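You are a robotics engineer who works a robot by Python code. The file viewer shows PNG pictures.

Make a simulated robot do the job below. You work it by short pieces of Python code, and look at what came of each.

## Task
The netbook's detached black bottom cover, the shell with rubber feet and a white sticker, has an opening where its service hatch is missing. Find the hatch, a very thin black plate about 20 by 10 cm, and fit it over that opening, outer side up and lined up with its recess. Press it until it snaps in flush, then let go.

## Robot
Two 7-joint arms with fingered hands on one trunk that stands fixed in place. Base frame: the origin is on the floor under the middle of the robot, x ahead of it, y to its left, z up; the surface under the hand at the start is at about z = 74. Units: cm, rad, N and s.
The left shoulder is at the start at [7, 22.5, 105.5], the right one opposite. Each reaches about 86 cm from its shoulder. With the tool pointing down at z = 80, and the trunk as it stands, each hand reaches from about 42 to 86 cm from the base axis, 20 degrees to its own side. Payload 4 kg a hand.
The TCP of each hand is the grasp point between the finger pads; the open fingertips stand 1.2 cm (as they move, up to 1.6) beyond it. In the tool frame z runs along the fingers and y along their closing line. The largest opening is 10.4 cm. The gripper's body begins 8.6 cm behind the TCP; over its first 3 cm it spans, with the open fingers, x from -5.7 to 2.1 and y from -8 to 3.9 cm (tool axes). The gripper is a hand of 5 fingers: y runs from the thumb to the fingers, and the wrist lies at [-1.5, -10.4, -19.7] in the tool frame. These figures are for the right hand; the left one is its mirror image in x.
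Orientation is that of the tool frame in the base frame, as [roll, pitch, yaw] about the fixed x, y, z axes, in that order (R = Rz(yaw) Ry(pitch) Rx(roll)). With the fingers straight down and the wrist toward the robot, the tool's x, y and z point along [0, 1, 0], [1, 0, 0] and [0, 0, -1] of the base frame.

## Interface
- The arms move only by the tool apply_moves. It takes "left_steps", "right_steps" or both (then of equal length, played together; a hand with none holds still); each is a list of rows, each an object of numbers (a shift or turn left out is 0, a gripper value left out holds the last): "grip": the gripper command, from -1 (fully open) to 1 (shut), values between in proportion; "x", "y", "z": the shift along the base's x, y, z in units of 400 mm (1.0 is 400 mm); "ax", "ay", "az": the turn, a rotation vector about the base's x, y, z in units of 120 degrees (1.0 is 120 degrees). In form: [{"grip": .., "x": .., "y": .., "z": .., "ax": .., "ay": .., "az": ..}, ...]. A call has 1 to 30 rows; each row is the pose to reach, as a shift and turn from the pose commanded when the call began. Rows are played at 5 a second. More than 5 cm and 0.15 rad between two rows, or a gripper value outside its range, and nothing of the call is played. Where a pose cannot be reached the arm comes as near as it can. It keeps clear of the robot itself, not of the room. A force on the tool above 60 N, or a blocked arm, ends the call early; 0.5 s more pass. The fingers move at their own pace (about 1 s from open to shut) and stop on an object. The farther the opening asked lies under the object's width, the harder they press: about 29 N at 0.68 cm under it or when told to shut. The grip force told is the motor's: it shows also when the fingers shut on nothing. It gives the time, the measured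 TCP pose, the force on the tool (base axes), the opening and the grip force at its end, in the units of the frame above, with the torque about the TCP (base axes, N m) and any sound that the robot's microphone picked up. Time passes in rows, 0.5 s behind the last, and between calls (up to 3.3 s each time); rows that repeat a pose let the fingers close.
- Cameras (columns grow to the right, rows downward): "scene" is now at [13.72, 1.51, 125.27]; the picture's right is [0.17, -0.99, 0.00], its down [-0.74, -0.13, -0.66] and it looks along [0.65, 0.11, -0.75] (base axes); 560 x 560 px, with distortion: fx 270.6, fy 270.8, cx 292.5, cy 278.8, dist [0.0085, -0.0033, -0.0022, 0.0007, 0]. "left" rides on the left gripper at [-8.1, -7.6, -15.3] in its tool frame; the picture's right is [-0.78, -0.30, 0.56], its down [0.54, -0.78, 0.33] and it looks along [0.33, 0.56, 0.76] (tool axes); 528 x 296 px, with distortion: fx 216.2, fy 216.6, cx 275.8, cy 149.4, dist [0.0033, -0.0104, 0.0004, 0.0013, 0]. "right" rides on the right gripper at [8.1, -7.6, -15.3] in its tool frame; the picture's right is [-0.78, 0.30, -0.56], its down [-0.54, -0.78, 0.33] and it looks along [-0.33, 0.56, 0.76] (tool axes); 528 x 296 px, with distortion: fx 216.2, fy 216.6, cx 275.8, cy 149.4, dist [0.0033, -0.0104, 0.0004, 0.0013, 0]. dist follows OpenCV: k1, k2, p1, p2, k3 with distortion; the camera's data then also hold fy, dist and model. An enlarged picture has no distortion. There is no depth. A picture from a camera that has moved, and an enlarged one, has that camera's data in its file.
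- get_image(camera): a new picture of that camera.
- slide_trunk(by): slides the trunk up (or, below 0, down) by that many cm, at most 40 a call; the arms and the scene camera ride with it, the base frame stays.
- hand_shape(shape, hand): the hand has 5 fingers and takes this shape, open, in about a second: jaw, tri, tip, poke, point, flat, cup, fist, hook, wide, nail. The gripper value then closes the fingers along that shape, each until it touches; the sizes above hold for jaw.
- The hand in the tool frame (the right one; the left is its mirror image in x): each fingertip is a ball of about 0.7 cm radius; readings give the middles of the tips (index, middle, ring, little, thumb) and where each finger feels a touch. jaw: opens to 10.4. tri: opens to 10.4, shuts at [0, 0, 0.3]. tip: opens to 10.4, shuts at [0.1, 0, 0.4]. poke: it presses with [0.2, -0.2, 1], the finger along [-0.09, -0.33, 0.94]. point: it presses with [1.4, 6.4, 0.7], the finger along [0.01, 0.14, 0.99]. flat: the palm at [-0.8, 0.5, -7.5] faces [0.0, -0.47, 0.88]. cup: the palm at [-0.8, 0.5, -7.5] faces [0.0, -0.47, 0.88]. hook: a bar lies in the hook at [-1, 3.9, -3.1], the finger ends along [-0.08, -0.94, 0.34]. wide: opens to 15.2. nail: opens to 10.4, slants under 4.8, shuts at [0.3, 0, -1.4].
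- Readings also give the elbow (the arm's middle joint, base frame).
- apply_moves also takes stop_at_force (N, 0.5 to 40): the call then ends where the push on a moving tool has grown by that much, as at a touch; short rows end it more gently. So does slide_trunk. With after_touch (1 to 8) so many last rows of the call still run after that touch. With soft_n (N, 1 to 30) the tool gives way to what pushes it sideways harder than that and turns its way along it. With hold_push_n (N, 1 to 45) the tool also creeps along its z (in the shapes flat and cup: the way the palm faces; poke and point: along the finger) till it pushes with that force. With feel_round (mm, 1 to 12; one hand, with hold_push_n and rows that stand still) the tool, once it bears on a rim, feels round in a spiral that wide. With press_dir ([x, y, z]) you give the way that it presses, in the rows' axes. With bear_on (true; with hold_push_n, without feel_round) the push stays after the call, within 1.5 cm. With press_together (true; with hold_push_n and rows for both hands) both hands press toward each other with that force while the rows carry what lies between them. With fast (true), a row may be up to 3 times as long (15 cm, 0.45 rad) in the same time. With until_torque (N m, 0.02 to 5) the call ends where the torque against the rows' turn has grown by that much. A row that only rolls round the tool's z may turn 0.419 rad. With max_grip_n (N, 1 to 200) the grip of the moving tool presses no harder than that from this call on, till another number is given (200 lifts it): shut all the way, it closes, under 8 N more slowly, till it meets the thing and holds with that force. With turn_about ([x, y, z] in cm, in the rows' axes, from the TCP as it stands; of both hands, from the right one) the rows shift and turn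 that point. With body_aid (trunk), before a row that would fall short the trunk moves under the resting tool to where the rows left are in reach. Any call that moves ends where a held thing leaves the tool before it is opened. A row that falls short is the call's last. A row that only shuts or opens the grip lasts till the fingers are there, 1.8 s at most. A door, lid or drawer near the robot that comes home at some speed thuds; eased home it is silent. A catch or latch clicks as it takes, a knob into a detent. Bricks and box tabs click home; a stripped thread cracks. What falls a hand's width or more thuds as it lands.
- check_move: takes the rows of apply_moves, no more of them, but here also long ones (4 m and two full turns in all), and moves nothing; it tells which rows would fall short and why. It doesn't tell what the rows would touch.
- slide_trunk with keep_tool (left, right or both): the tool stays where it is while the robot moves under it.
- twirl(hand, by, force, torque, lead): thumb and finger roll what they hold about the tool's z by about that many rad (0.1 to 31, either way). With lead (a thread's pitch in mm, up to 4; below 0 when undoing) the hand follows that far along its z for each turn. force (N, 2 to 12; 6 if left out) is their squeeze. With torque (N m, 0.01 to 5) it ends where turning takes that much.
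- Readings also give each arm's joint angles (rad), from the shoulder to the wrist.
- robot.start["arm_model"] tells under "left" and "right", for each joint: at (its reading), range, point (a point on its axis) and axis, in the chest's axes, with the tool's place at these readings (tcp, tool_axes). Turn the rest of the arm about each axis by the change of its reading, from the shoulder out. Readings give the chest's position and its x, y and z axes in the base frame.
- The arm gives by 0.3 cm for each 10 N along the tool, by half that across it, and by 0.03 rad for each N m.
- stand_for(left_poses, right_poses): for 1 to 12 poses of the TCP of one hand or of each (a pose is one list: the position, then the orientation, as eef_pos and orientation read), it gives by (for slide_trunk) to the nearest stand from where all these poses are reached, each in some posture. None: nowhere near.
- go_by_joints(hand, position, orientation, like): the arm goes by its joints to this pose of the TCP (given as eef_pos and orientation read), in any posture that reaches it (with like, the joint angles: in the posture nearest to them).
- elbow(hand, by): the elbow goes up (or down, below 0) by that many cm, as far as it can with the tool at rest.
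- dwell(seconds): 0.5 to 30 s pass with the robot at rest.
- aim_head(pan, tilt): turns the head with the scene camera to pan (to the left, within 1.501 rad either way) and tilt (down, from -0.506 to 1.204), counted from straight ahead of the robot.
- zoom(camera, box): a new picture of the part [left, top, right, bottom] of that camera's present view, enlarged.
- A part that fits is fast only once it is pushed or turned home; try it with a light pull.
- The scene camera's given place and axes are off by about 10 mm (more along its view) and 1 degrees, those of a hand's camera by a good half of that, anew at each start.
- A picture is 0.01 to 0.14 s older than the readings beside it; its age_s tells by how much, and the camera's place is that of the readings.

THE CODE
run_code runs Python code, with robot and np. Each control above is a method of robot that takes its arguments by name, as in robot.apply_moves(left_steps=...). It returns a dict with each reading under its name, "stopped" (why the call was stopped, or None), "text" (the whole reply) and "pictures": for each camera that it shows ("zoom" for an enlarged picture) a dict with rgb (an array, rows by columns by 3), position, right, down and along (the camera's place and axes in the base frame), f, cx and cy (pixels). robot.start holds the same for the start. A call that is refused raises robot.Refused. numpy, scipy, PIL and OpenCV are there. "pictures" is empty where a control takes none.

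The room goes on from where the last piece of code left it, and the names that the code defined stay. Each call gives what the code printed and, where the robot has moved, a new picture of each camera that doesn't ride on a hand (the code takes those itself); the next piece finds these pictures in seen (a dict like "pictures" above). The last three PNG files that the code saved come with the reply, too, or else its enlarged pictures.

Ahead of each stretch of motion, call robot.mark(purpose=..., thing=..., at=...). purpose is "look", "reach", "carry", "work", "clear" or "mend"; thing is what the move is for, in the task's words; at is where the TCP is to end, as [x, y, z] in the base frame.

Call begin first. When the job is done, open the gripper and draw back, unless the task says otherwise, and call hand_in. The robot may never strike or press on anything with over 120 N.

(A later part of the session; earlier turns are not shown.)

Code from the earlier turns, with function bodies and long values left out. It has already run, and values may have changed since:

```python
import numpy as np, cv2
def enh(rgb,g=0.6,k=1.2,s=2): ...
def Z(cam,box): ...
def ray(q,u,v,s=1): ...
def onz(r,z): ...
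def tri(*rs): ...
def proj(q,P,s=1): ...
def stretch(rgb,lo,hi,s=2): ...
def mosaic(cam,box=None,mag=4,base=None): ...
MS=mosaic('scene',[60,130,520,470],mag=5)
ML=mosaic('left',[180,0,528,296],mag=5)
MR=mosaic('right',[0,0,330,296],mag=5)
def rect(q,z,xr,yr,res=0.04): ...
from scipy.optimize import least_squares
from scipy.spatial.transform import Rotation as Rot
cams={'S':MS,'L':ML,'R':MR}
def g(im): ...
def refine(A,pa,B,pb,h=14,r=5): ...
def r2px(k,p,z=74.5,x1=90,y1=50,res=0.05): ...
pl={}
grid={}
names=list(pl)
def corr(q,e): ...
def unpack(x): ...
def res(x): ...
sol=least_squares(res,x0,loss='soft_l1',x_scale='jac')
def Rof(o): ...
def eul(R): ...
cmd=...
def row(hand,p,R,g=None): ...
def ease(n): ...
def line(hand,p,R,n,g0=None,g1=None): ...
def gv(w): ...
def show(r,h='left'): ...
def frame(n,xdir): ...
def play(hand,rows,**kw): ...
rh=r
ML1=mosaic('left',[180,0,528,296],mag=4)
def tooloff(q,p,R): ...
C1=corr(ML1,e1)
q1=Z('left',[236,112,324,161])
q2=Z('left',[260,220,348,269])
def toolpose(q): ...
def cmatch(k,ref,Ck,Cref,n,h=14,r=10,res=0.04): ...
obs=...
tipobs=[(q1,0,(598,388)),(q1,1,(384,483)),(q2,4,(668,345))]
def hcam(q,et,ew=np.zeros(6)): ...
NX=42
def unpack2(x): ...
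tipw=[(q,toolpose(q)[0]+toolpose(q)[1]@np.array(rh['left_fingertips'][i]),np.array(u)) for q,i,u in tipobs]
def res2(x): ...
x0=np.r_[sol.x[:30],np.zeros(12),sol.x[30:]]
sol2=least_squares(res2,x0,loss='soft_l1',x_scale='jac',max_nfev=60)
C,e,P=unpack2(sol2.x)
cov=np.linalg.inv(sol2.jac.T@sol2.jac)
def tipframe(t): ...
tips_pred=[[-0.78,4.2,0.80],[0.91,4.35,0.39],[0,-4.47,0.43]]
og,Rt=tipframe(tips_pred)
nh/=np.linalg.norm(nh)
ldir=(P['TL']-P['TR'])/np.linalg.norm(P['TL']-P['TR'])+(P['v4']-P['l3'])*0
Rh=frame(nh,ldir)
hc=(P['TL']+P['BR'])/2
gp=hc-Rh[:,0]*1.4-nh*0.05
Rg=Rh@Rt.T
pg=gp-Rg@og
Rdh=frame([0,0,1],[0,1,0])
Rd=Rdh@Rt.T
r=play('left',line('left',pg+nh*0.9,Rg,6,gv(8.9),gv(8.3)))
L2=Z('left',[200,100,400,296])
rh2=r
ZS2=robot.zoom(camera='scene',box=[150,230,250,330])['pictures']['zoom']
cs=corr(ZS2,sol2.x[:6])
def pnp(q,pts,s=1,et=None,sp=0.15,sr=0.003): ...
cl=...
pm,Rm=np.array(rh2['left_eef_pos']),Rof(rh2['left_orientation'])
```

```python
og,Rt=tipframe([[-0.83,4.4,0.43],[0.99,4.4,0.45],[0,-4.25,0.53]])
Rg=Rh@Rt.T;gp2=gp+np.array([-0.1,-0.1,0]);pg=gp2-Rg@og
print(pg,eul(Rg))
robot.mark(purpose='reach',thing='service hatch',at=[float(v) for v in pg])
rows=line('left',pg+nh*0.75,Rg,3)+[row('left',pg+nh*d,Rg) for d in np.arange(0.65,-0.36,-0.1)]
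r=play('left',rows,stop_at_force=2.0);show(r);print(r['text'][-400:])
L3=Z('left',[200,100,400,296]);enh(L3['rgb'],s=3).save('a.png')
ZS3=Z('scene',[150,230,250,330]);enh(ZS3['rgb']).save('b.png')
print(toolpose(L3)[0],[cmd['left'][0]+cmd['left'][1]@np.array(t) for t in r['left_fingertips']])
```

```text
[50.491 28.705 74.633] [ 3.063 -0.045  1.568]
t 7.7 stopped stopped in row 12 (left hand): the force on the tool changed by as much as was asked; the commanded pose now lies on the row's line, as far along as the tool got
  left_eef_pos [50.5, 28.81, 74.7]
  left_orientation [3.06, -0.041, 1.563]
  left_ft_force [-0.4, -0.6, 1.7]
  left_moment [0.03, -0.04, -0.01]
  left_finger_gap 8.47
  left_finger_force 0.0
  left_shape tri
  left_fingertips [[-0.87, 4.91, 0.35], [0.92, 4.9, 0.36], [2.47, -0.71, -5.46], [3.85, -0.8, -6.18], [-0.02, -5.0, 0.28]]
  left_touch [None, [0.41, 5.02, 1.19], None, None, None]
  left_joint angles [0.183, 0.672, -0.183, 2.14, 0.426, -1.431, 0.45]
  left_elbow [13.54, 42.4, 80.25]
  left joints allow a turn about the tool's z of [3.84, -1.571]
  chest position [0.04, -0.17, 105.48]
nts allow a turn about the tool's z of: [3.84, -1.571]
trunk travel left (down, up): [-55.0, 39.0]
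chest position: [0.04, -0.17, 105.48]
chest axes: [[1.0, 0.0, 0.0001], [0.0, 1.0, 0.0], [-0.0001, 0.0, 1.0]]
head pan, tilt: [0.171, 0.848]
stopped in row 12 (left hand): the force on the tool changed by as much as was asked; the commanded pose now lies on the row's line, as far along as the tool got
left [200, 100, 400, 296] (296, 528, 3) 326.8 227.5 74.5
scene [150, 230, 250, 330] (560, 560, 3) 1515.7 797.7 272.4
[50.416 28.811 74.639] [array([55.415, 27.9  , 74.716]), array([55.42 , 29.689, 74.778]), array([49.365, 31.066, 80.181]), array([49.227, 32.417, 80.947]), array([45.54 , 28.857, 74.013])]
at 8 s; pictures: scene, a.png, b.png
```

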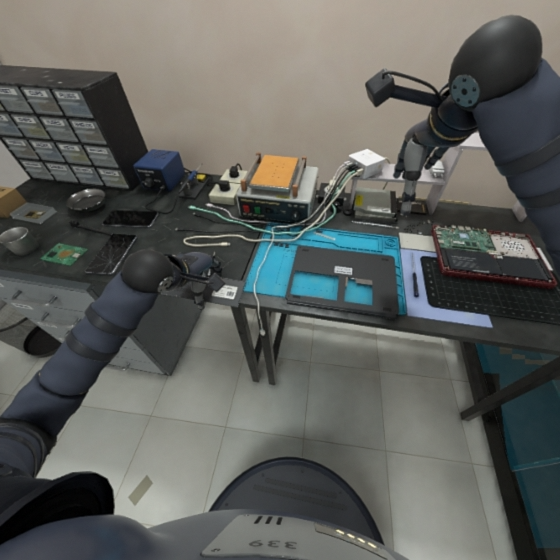

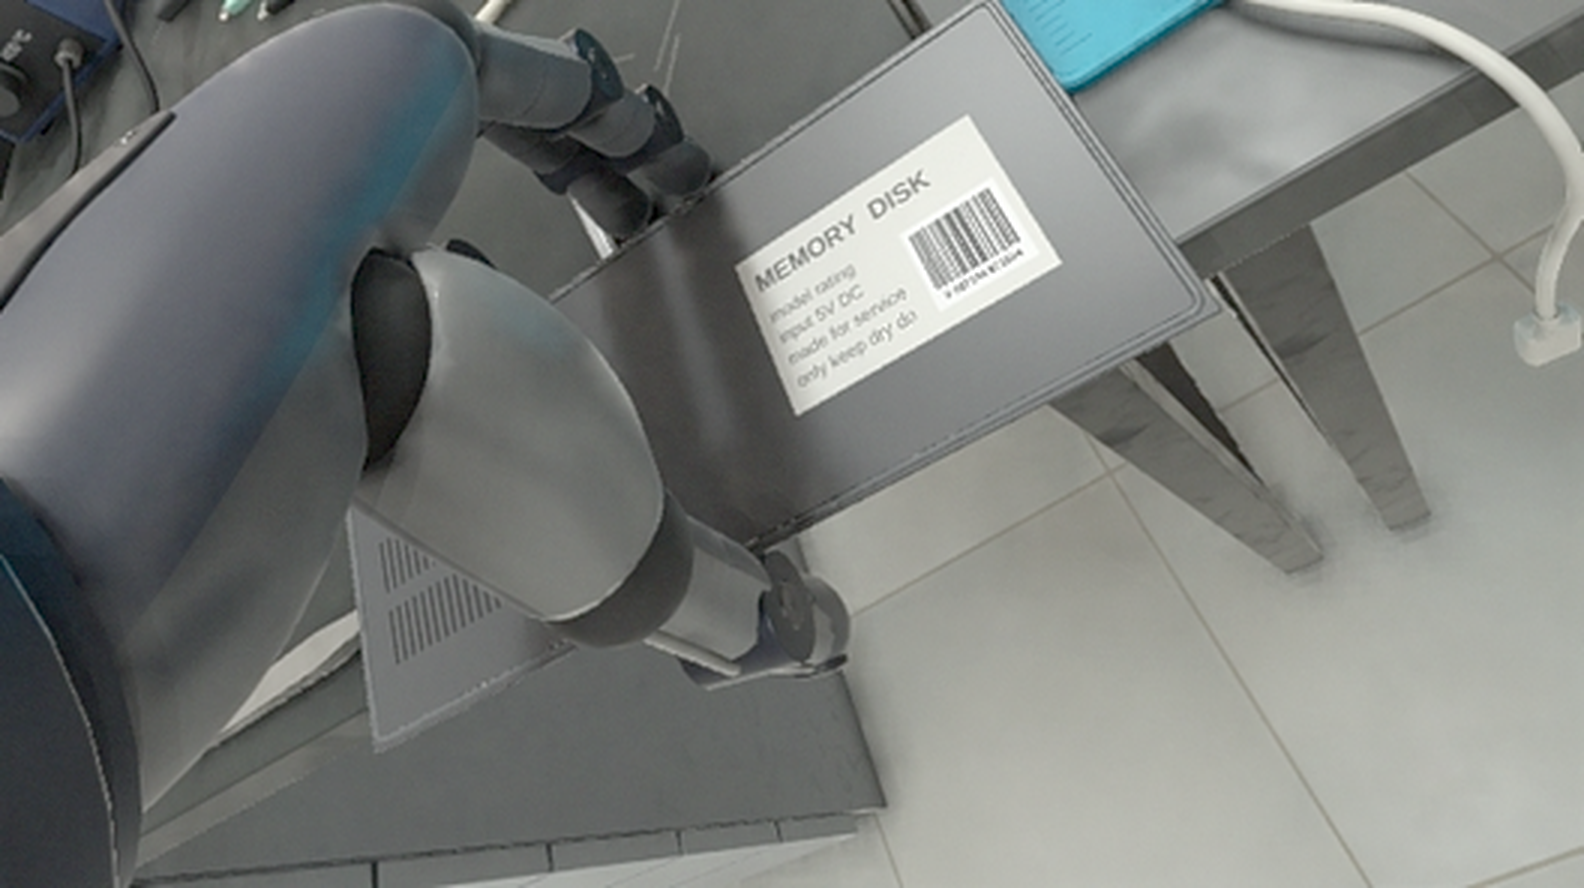

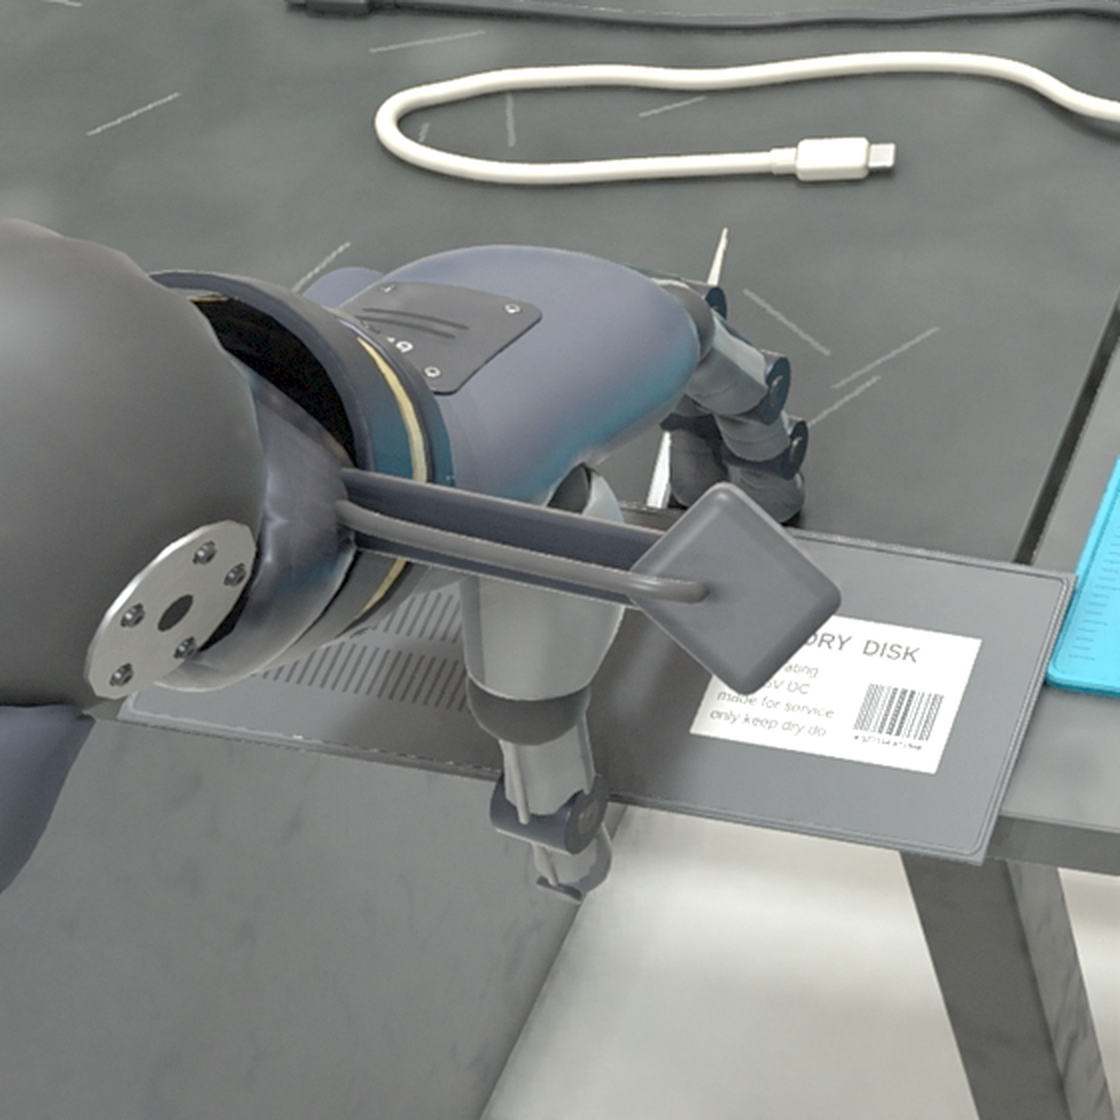

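```python
p_,R_=cmd['left']
pg=p_+np.array([0.17,0,0.1])
robot.mark(purpose='reach',thing='service hatch',at=[float(v) for v in pg])
r=play('left',[row('left',pg,R_,gv(8.0)),row('left',pg,R_,1.0),row('left',pg,R_,1.0),row('left',pg,R_,1.0)],max_grip_n=7);show(r)
L4=Z('left',[200,100,400,296]);enh(L4['rgb'],s=3).save('a.png')
ZS4=Z('scene',[150,230,250,330]);enh(ZS4['rgb']).save('b.png')
```

```text
t 9.7 stopped None
  left_eef_pos [50.52, 28.73, 74.9]
  left_orientation [3.063, -0.04, 1.565]
  left_ft_force [-1.8, 0.0, 1.6]
  left_mean force [-0.12, 0.09, 1.03]
  left_moment [0.03, -0.03, 0.01]
  left_finger_gap 5.01
  left_finger_force 6.8
  left_shape tri
  left_fingertips [[-0.84, 3.22, 0.35], [0.92, 2.93, 0.29], [2.54, -0.61, -6.45], [3.72, -0.6, -7.08], [-0.1, -3.24, 0.32]]
  left_touch [[-1.22, 3.35, 1.22], None, None, None, [-0.12, -2.78, 0.79]]
  left_joint angles [0.194, 0.67, -0.187, 2.136, 0.429, -1.44, 0.45]
  left_elbow [14.1, 42.83, 80.2]
  left joints allow a turn about the tool's z of [3.84, -1.571]
  chest position [0.03, -0.18, 105.48]
left [200, 100, 400, 296] (296, 528, 3) 326.8 227.5 74.5
scene [150, 230, 250, 330] (560, 560, 3) 1515.7 797.7 272.4
at 10 s; pictures: scene, a.png, b.png
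```

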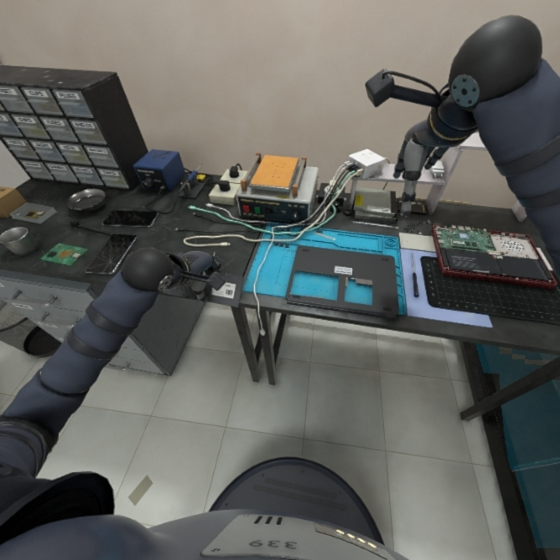

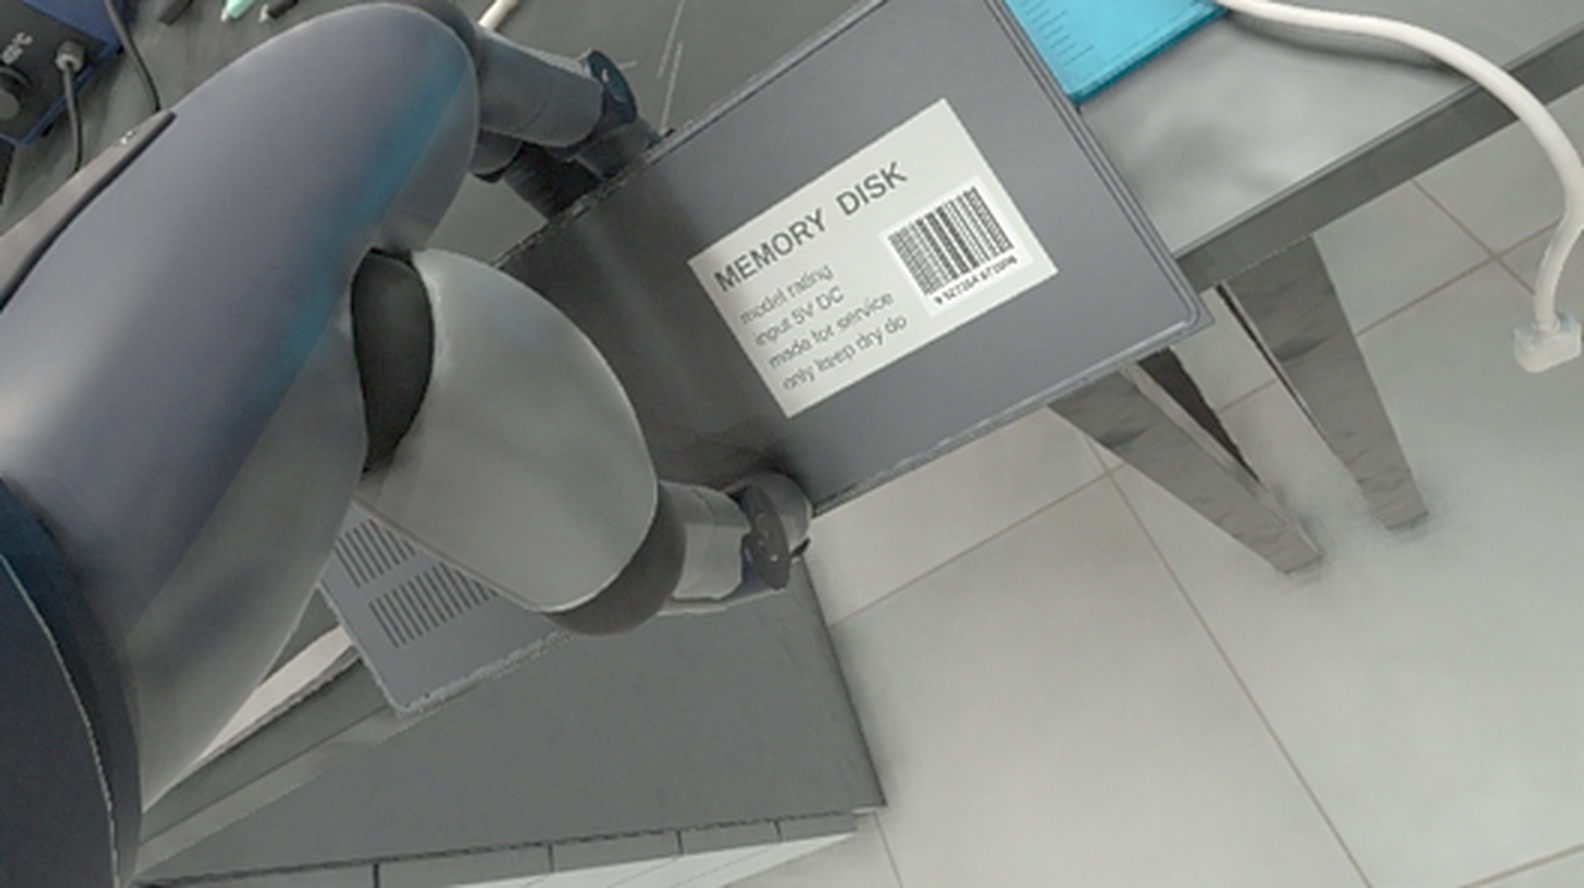

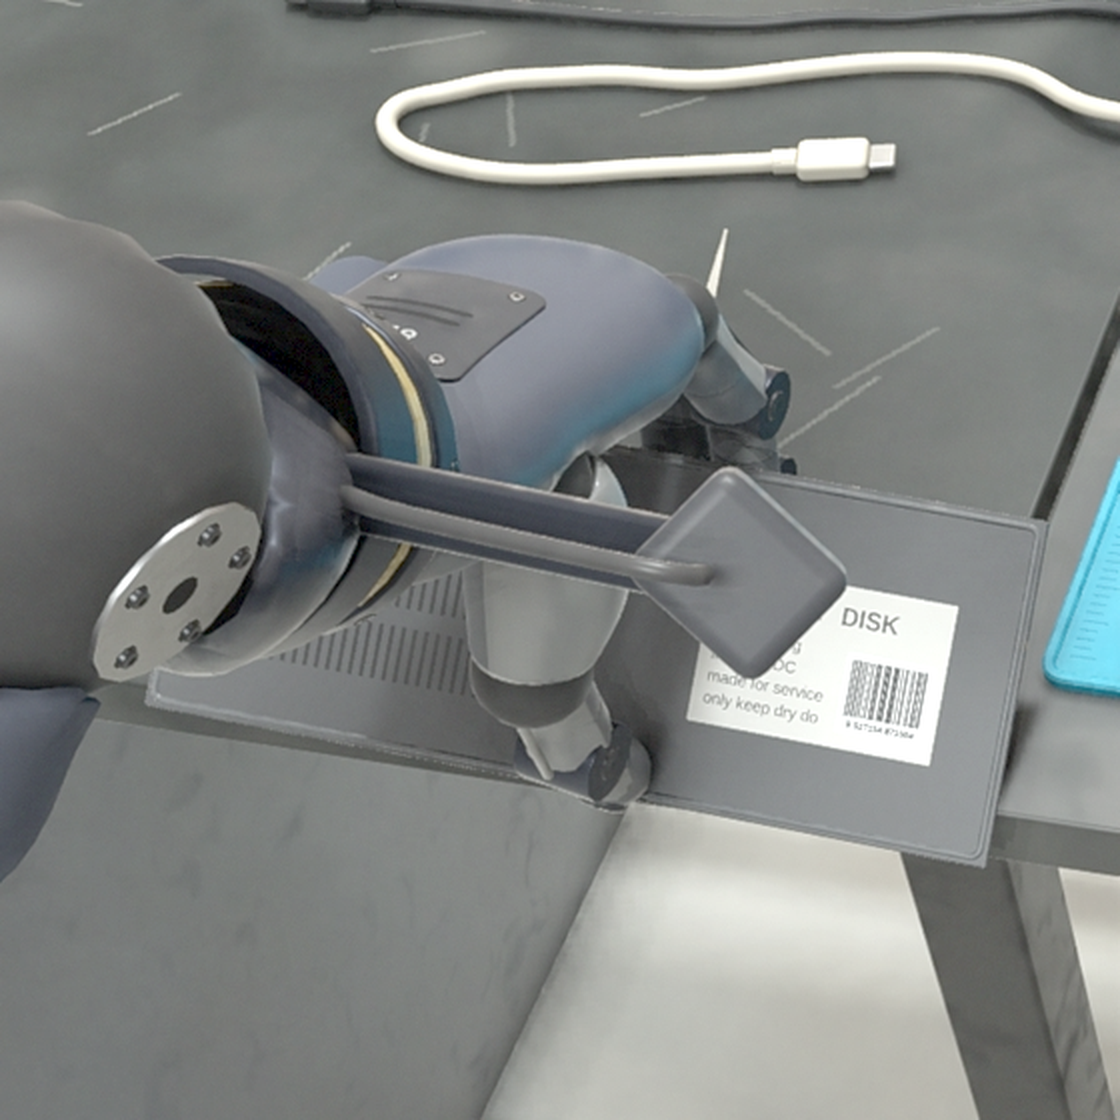

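```python
r4=r
L5=Z('left',[200,60,440,296]);enh(L5['rgb'],s=3).save('a.png')
ZS5=Z('scene',[150,230,250,330]);enh(ZS5['rgb']).save('b.png')
print(robot.check_move(left_steps=[row('left',*cmd['left'])])['text'])
# hatch model in its own frame (x along long edge, y across, z down)
HM={k:Rh.T@(P[k]-hc) for k in P if pl[k]=='h'}
HM['BL']=-HM['TR']
for k in HM: HM[k][2]=0
print(HM)
def hfit(views,init=(hc,Rh)):
    def f(w):
        R=Rot.from_rotvec(w[3:]).as_matrix()@init[1]
        return np.concatenate([(proj(c,init[0]+w[:3]+R@HM[k],s)-np.array(u))/s for c,s,d in views for k,u in d.items()])
    o=least_squares(f,np.zeros(6),loss='soft_l1');R=Rot.from_rotvec(o.x[3:]).as_matrix()@init[1]
    print('res',o.fun.round(1));return init[0]+o.x[:3],R
cl4=pnp(L4,[(P['t3'],(682,5)),(P['leg1'],(1305,567)),(P['leg2'],(1409,527)),(P['cab'],(886,806))],3)
h4,R4=hfit([(corr(ZS4,sol2.x[:6]),2,dict(l2=(958,605),l3=(929,767),l4=(687,720),TR=(1047,520),BR=(985,867),BL=(145,704))),(cl4,3,dict(l1=(688,261),l2=(944,98),l3=(1057,271),l4=(790,418),BR=(1214,322),BL=(402,722)))])
print(h4,R4,{k:(h4+R4@HM[k]).round(2) for k in('TL','TR','BL','BR')})
```

```text
left [200, 60, 440, 296] (296, 528, 3) 270.8 208.4 111.9
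scene [150, 230, 250, 330] (560, 560, 3) 1515.7 797.7 272.4
every row is in reach
left fingertips at the last pose, as now bent (base frame): [[53.6, 28.0, 74.7], [53.3, 29.7, 74.8], [49.5, 31.0, 81.4], [49.4, 32.2, 82.0], [47.6, 28.8, 74.4]]
{'l1': array([-2.543,  1.613,  0.   ]), 'l2': array([-7.943,  1.642,  0.   ]), 'l3': array([-7.968, -1.82 ,  0.   ]), 'l4': array([-2.575, -1.844,  0.   ]), 'TL': array([9.51 , 3.664, 0.   ]), 'TR': array([-9.518,  3.664,  0.   ]), 'BR': array([-9.51 , -3.664,  0.   ]), 'v1': array([8.46, 2.2 , 0.  ]), 'v2': array([1.627, 2.18 , 0.   ]), 'v3': array([ 1.634, -2.212,  0.   ]), 'v4': array([ 8.495, -2.28 ,  0.   ]), 'BL': array([ 9.518, -3.664,  0.   ])}
pnp [ 0.169 -0.571  0.34   0.002  0.002 -0.   ] 7.910258462929641
res [ 1.8 -1.5  1.9 -0.3  1.9  0.3  1.9 -0.3  1.   0.4  4.7 -0.8 -3.8  9.
 -3.7  8.6 -0.9 11.4 -2.6  9.8 -0.1 12.3  0.   3.6]
[50.29  29.924 75.925] [[ 0.051  0.776  0.629]
 [ 0.999 -0.04  -0.031]
 [ 0.001  0.63  -0.777]] {'TL': array([53.62, 39.27, 78.24]), 'TR': array([52.65, 20.27, 78.22]), 'BL': array([47.93, 39.58, 73.63]), 'BR': array([46.96, 20.57, 73.61])}
at 10 s; pictures: scene, a.png, b.png
```

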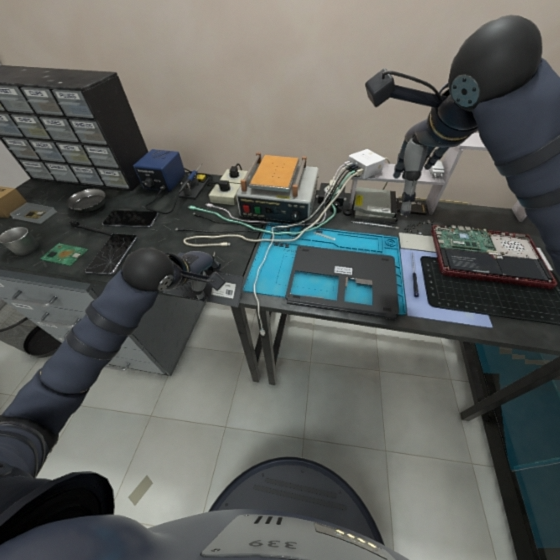

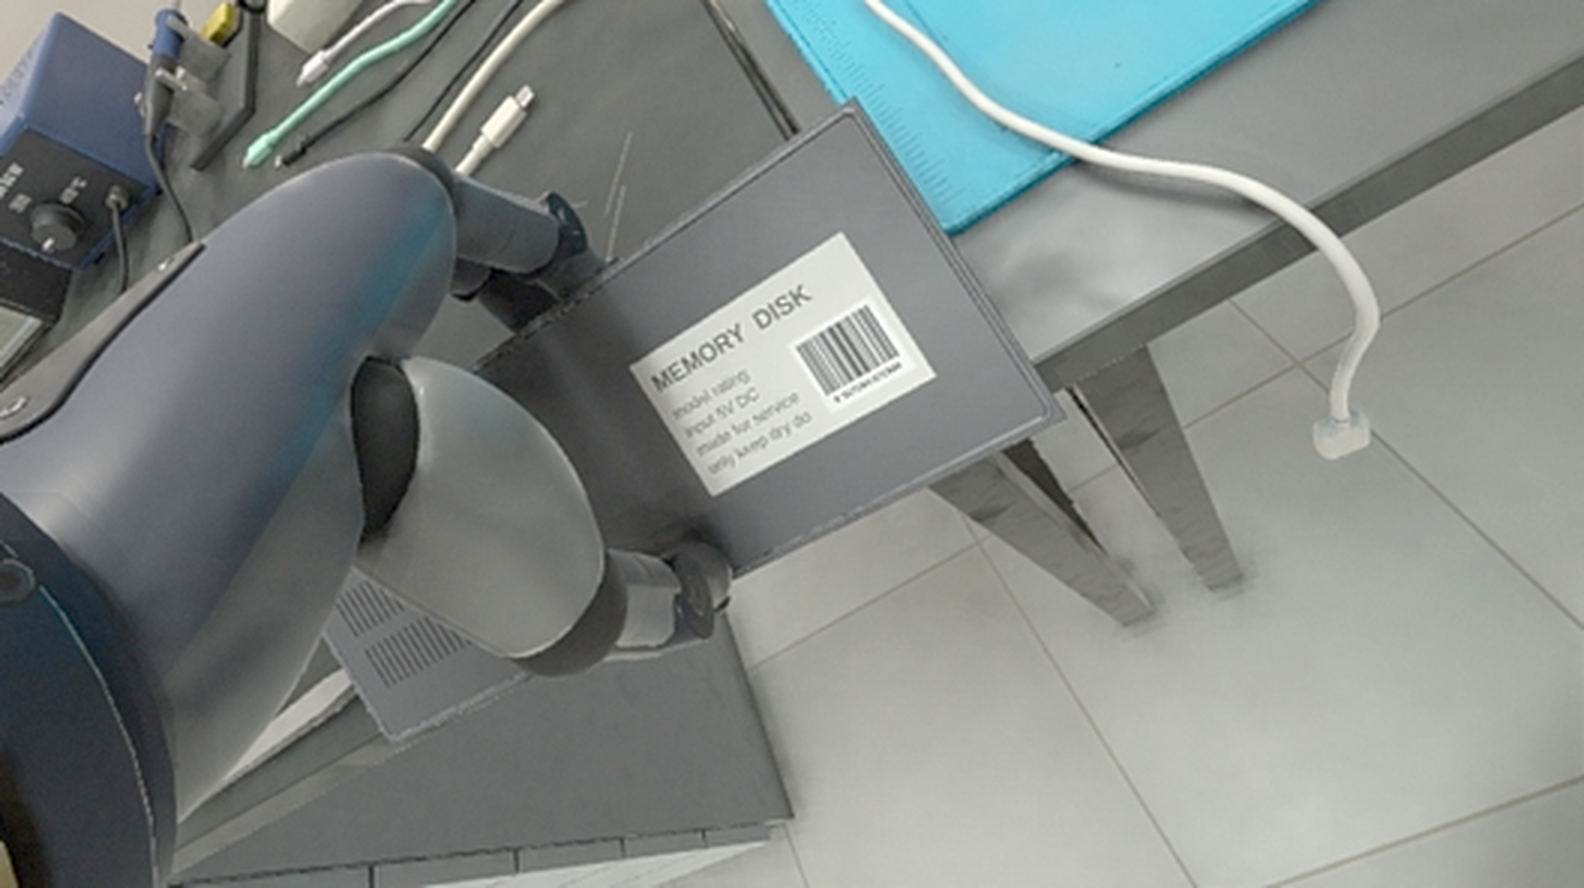

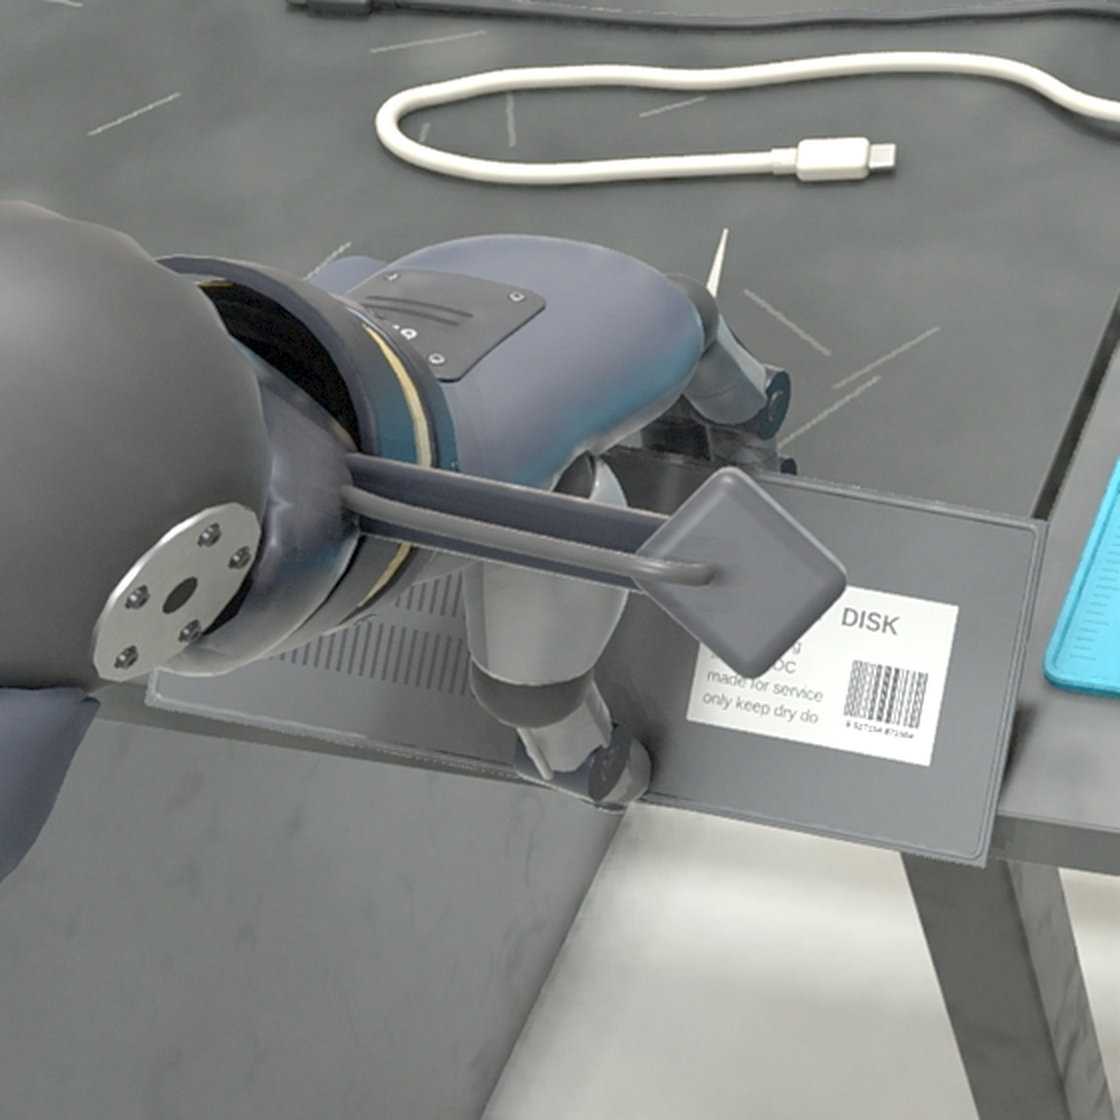

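```python
def toolray(q,u,v,s):
    c=hcam(q,sol2.x[6:12]);p_,R_=toolpose(q);o,d=ray(c,u,v,s);return R_.T@(o-p_),R_.T@d
def onx(r,x): o,d=r;return o+d*(x-o[0])/d[0]
for nm,q,pts in (('8.3',L2,dict(PIP=((601,66),-1.75),DIP=((669,115),-1.65),tip=((684,171),-0.83),IP=((789,593),-1.0),MP=((660,560),-1.2))),('5.0',L4,dict(PIP=((613,85),-1.75),IP=((766,535),-1.1)))):
    for k,(uv,x) in pts.items(): print(nm,k,onx(toolray(q,*uv,3),x))
p2,R2=toolpose(L2)
for k,a,b in (('PIP',(713,350),(601,66)),('DIP',(762,411),(669,115)),('tip',(765,459),(684,171)),('IP',(558,777),(789,593))):
    w,er=tri(ray(cs,*a,2),ray(cl,*b,3));print(k,R2.T@(w-p2),er)
h5,R5=hfit([(corr(ZS4,sol2.x[:6]),2,dict(l2=(958,605),l3=(929,767),l4=(687,720),TR=(1047,520),BR=(985,867),BL=(145,704))),(hcam(L5,sol2.x[6:12]),3,dict(l1=(629,365),l2=(843,232),l3=(936,377),l4=(714,496),BR=(1065,420),BL=(393,749),TR=(853,96)))])
print(h5,R5,{k:(h5+R5@HM[k]).round(2) for k in('TL','TR','BL','BR')})
h5s,R5s=hfit([(corr(ZS4,sol2.x[:6]),2,dict(l2=(958,605),l3=(929,767),l4=(687,720),TR=(1047,520),BR=(985,867),BL=(145,704)))])
print(h5s,R5s,{k:(h5s+R5s@HM[k]).round(2) for k in('TL','TR','BL','BR')})
h5l,R5l=hfit([(hcam(L5,sol2.x[6:12]),3,dict(l1=(629,365),l2=(843,232),l3=(936,377),l4=(714,496),BR=(1065,420),BL=(393,749),TR=(853,96)))])
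print(h5l,R5l,{k:(h5l+R5l@HM[k]).round(2) for k in('TL','TR','BL','BR')},toolpose(L5)[0])
print('edge',[onz(ray(corr(ZS4,sol2.x[:6]),*uv,2),73.7) for uv in ((1005,815),(1115,830),(110,703))])
a=Z('left',[270,215,358,264]);b=Z('left',[250,110,338,159]);c=Z('left',[345,160,433,209]);d=Z('left',[215,230,303,279])
im=np.vstack([np.hstack([a['rgb'],b['rgb']]),np.hstack([c['rgb'],d['rgb']])]);stretch(im,5,120,1.5).save('a.png')
```

```text
8.3 PIP [-1.75   4.658 -3.621]
8.3 DIP [-1.65   4.913 -1.141]
8.3 tip [-0.83   4.786  0.498]
8.3 IP [-1.    -4.822 -1.941]
8.3 MP [-1.2   -4.664 -5.443]
5.0 PIP [-1.75   4.295 -3.405]
5.0 IP [-1.1   -4.    -2.236]
PIP [-1.61   4.806 -3.58 ] [0.01, 0.01]
DIP [-1.558  4.981 -1.208] [0.03, 0.03]
tip [-0.607  5.126  0.758] [0.04, 0.04]
IP [-0.961 -4.811 -2.013] [0.05, 0.05]
res [ 0.3 -0.8  0.7 -0.5  0.3  0.5  0.3  0.8 -0.1 -0.4  0.1 -0.1 -0.6  1.4
 -1.3 -0.1  0.3  0.5 -0.1  1.3  0.3  0.1 -0.4 -0.4 -0.1  0.3]
[50.499 30.198 75.568] [[ 0.031  0.776  0.63 ]
 [ 0.999 -0.04  -0.001]
 [ 0.024  0.63  -0.776]] {'TL': array([53.64, 39.56, 78.11]), 'TR': array([53.04, 20.54, 77.64]), 'BL': array([47.95, 39.85, 73.49]), 'BR': array([47.36, 20.84, 73.03])}
res [-0.1 -0.9  0.4 -0.2 -0.1  0.6 -0.1  0.4 -0.2  0.1  0.  -0.1]
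[50.347 30.107 75.778] [[ 0.036  0.77   0.637]
 [ 0.999 -0.04  -0.009]
 [ 0.019  0.636 -0.771]] {'TL': array([53.51, 39.46, 78.29]), 'TR': array([52.83, 20.45, 77.93]), 'BL': array([47.87, 39.76, 73.62]), 'BR': array([47.18, 20.75, 73.27])}
res [ 0.3  0.5 -1.1 -0.6  0.3 -0.1  0.1  0.6  0.2 -0.3 -0.4 -0.5  0.1  0.4]
[50.596 30.19  75.47 ] [[ 0.03   0.797  0.603]
 [ 0.999 -0.039  0.002]
 [ 0.025  0.602 -0.798]] {'TL': array([53.8 , 39.55, 77.91]), 'TR': array([53.23, 20.54, 77.44]), 'BL': array([47.96, 39.84, 73.5 ]), 'BR': array([47.39, 20.83, 73.03])} [50.541 28.75  74.823]
edge [array([48.248, 20.572, 73.7  ]), array([48.283, 18.199, 73.7  ]), array([47.702, 40.456, 73.7  ])]
left [270, 215, 358, 264] (296, 528, 3) 1299.2 35.0 -391.9
left [250, 110, 338, 159] (296, 528, 3) 1297.9 154.8 237.1
left [345, 160, 433, 209] (296, 528, 3) 1297.9 -414.7 -62.0
left [215, 230, 303, 279] (296, 528, 3) 1295.2 365.2 -480.4
at 10 s; pictures: a.png
```

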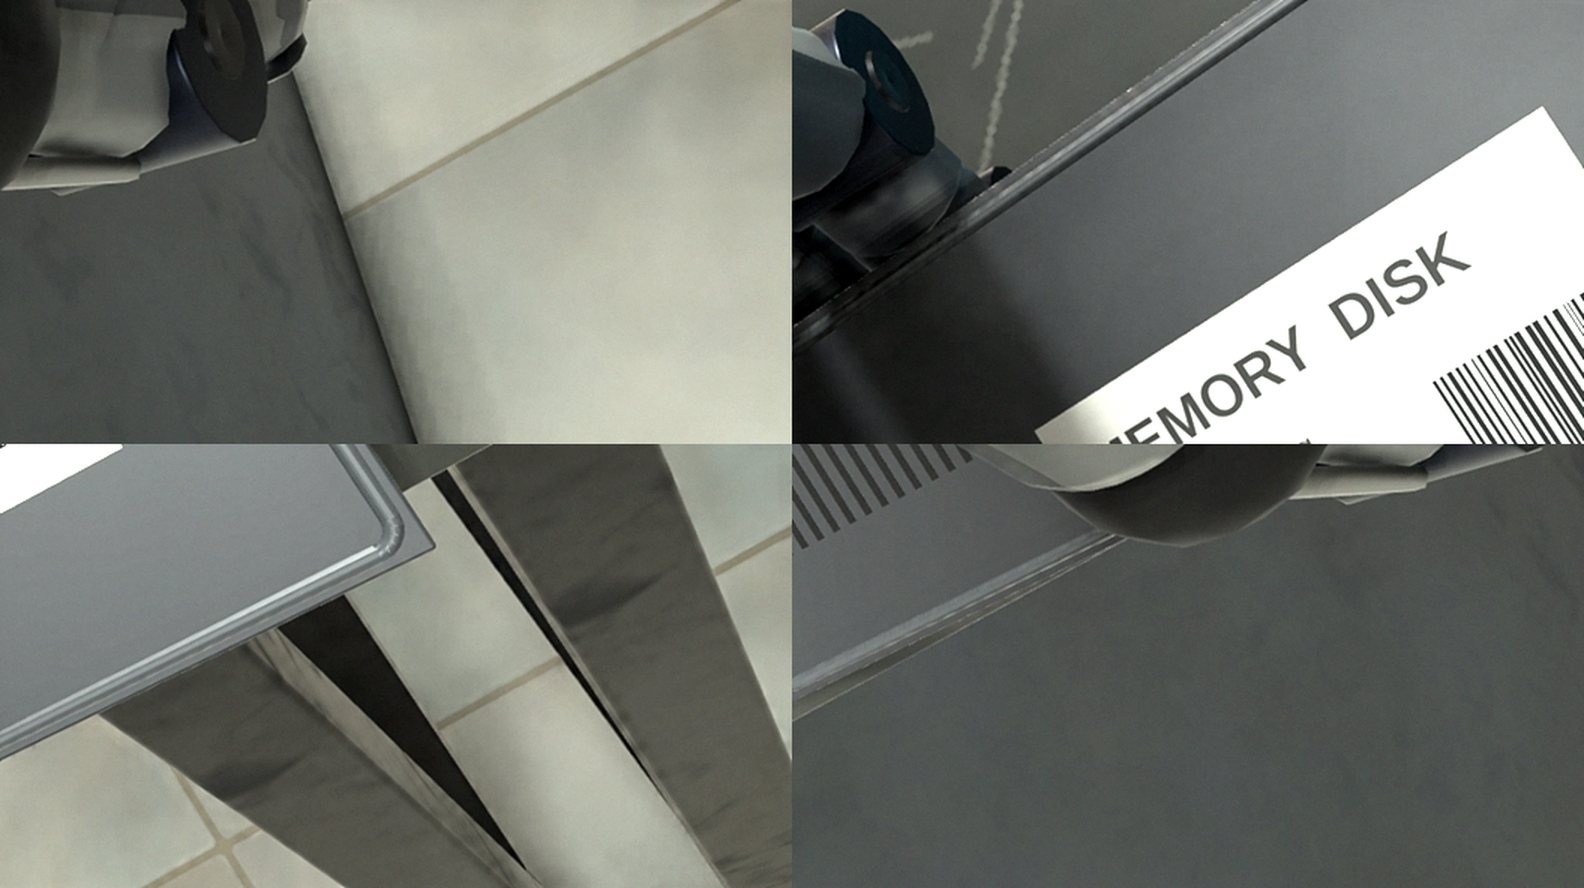

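```python
def intool(q,h,R):
    p_,R_=toolpose(q);hh=R_.T@(h-p_);RR=R_.T@R
    out={}
    for nm,sy in (('far',3.664),('near',-3.664)):
        a=hh+RR[:,1]*sy;out[nm]=(a-RR[:,0]*a[0]/RR[0,0]).round(2)
    return hh,RR,out
h3,R3=hfit([(hcam(L3,sol2.x[6:12]),3,dict(l1=(735,266),l2=(968,114),l3=(1062,262),l4=(798,416),BR=(1223,309),BL=(376,753),v4=(397,663)))])
print(h3,R3,intool(L3,h3,R3))
h2_,R2_=hfit([(hcam(L2,sol2.x[6:12]),3,dict(l1=(760,293),l2=(1001,180),l3=(1087,319),l4=(819,439),BR=(1232,376),TR=(1021,76),BL=(303,765),v4=(339,667)))])
print(h2_,R2_,intool(L2,h2_,R2_))
print(intool(L5,h5l,R5l))
print(rh2['left_fingertips'],r4['left_fingertips'],r4['left_touch'])
```

```text
res [ 0.4 -0.2 -0.1 -0.7  0.6  0.3  0.   0.2 -0.7  0.  -0.4 -0.7  0.3  1.4]
[50.759 30.166 74.285] [[ 0.005  0.996  0.087]
 [ 1.    -0.007  0.026]
 [ 0.027  0.087 -0.996]] (array([1.341, 0.301, 0.437]), array([[ 1.   ,  0.001, -0.015],
       [-0.001,  1.   ,  0.005],
       [ 0.015, -0.005,  1.   ]]), {'far': array([0.  , 3.97, 0.4 ]), 'near': array([ 0.  , -3.36,  0.43])})
res [ 0.  -0.  -0.6 -0.1  0.3  0.7  0.3  0.2 -0.7 -0.8  1.4 -0.2 -0.3 -1.
  0.1  1.7]
[50.704 30.167 74.163] [[ 0.004  0.996  0.094]
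 [ 1.    -0.006  0.028]
 [ 0.028  0.094 -0.995]] (array([1.449, 0.13 , 0.909]), array([[ 0.973, -0.   ,  0.232],
       [ 0.004,  1.   , -0.017],
       [-0.232,  0.018,  0.973]]), {'far': array([0.  , 3.79, 1.32]), 'near': array([-0.  , -3.54,  1.19])})
(array([ 1.466,  0.098, -0.58 ]), array([[ 0.999, -0.012, -0.03 ],
       [ 0.026,  0.843,  0.537],
       [ 0.019, -0.537,  0.843]]), {'far': array([ 0.  ,  3.15, -2.58]), 'near': array([ 0.  , -3.03,  1.36])})
[[-0.83, 4.76, 0.41], [0.99, 4.75, 0.45], [2.51, -0.65, -5.61], [3.67, -0.76, -6.17], [0.0, -4.59, 0.52]] [[-0.84, 3.22, 0.35], [0.92, 2.93, 0.29], [2.54, -0.61, -6.45], [3.72, -0.6, -7.08], [-0.1, -3.24, 0.32]] [[-1.22, 3.35, 1.22], None, None, None, [-0.12, -2.78, 0.79]]
at 10 s; pictures: none, as the robot has not moved
```

```python
p_,R_=cmd['left'];print(p_)
ws=[5.0,5.0,5.35,5.7,6.05,6.4,6.75,7.1,7.45,7.45,7.45,7.45,7.45]
sh=[0.1,0.27,0.44,0.61,0.78,0.95,1.12,1.25,1.3,1.3,1.3,1.3,1.3]
up=[0,0,0,0,0,0,0,0.05,0.15,0.3,0.45,0.65,0.85]
rows=[]
for i,(w,s,u) in enumerate(zip(ws,sh,up)):
    rows.append(row('left',p_+R_[:,1]*s+np.array([0,0,u]),R_,None if i<1 else gv(ws[min(i+1,12)] if i==1 else ws[min(i+1,12)])))
pe=p_+R_[:,1]*sh[-1]+np.array([0,0,up[-1]])
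robot.mark(purpose='mend',thing='service hatch',at=[float(v) for v in pe])
r=play('left',rows);show(r)
L6=Z('left',[200,100,400,296]);enh(L6['rgb'],s=3).save('a.png')
ZS6=Z('scene',[150,230,250,330]);enh(ZS6['rgb']).save('b.png')
```

```text
[50.67 28.81 74.8 ]
t 12.8 stopped None
  left_eef_pos [51.88, 28.83, 75.75]
  left_orientation [3.061, -0.04, 1.565]
  left_ft_force [-0.2, 0.1, 0.6]
  left_moment [0.0, -0.01, 0.02]
  left_finger_gap 7.38
  left_finger_force 0.0
  left_shape tri
  left_fingertips [[-0.82, 4.35, 0.42], [0.85, 4.36, 0.49], [2.52, -0.67, -5.48], [3.55, -0.78, -6.2], [0.03, -4.52, 0.33]]
  left_joint angles [0.253, 0.661, -0.199, 2.1, 0.44, -1.457, 0.436]
  left_elbow [15.37, 42.4, 80.55]
  left joints allow a turn about the tool's z of [3.665, -1.571]
  chest position [0.06, -0.16, 105.48]
left [200, 100, 400, 296] (296, 528, 3) 326.8 227.5 74.5
scene [150, 230, 250, 330] (560, 560, 3) 1515.7 797.7 272.4
at 13 s; pictures: scene, a.png, b.png
```

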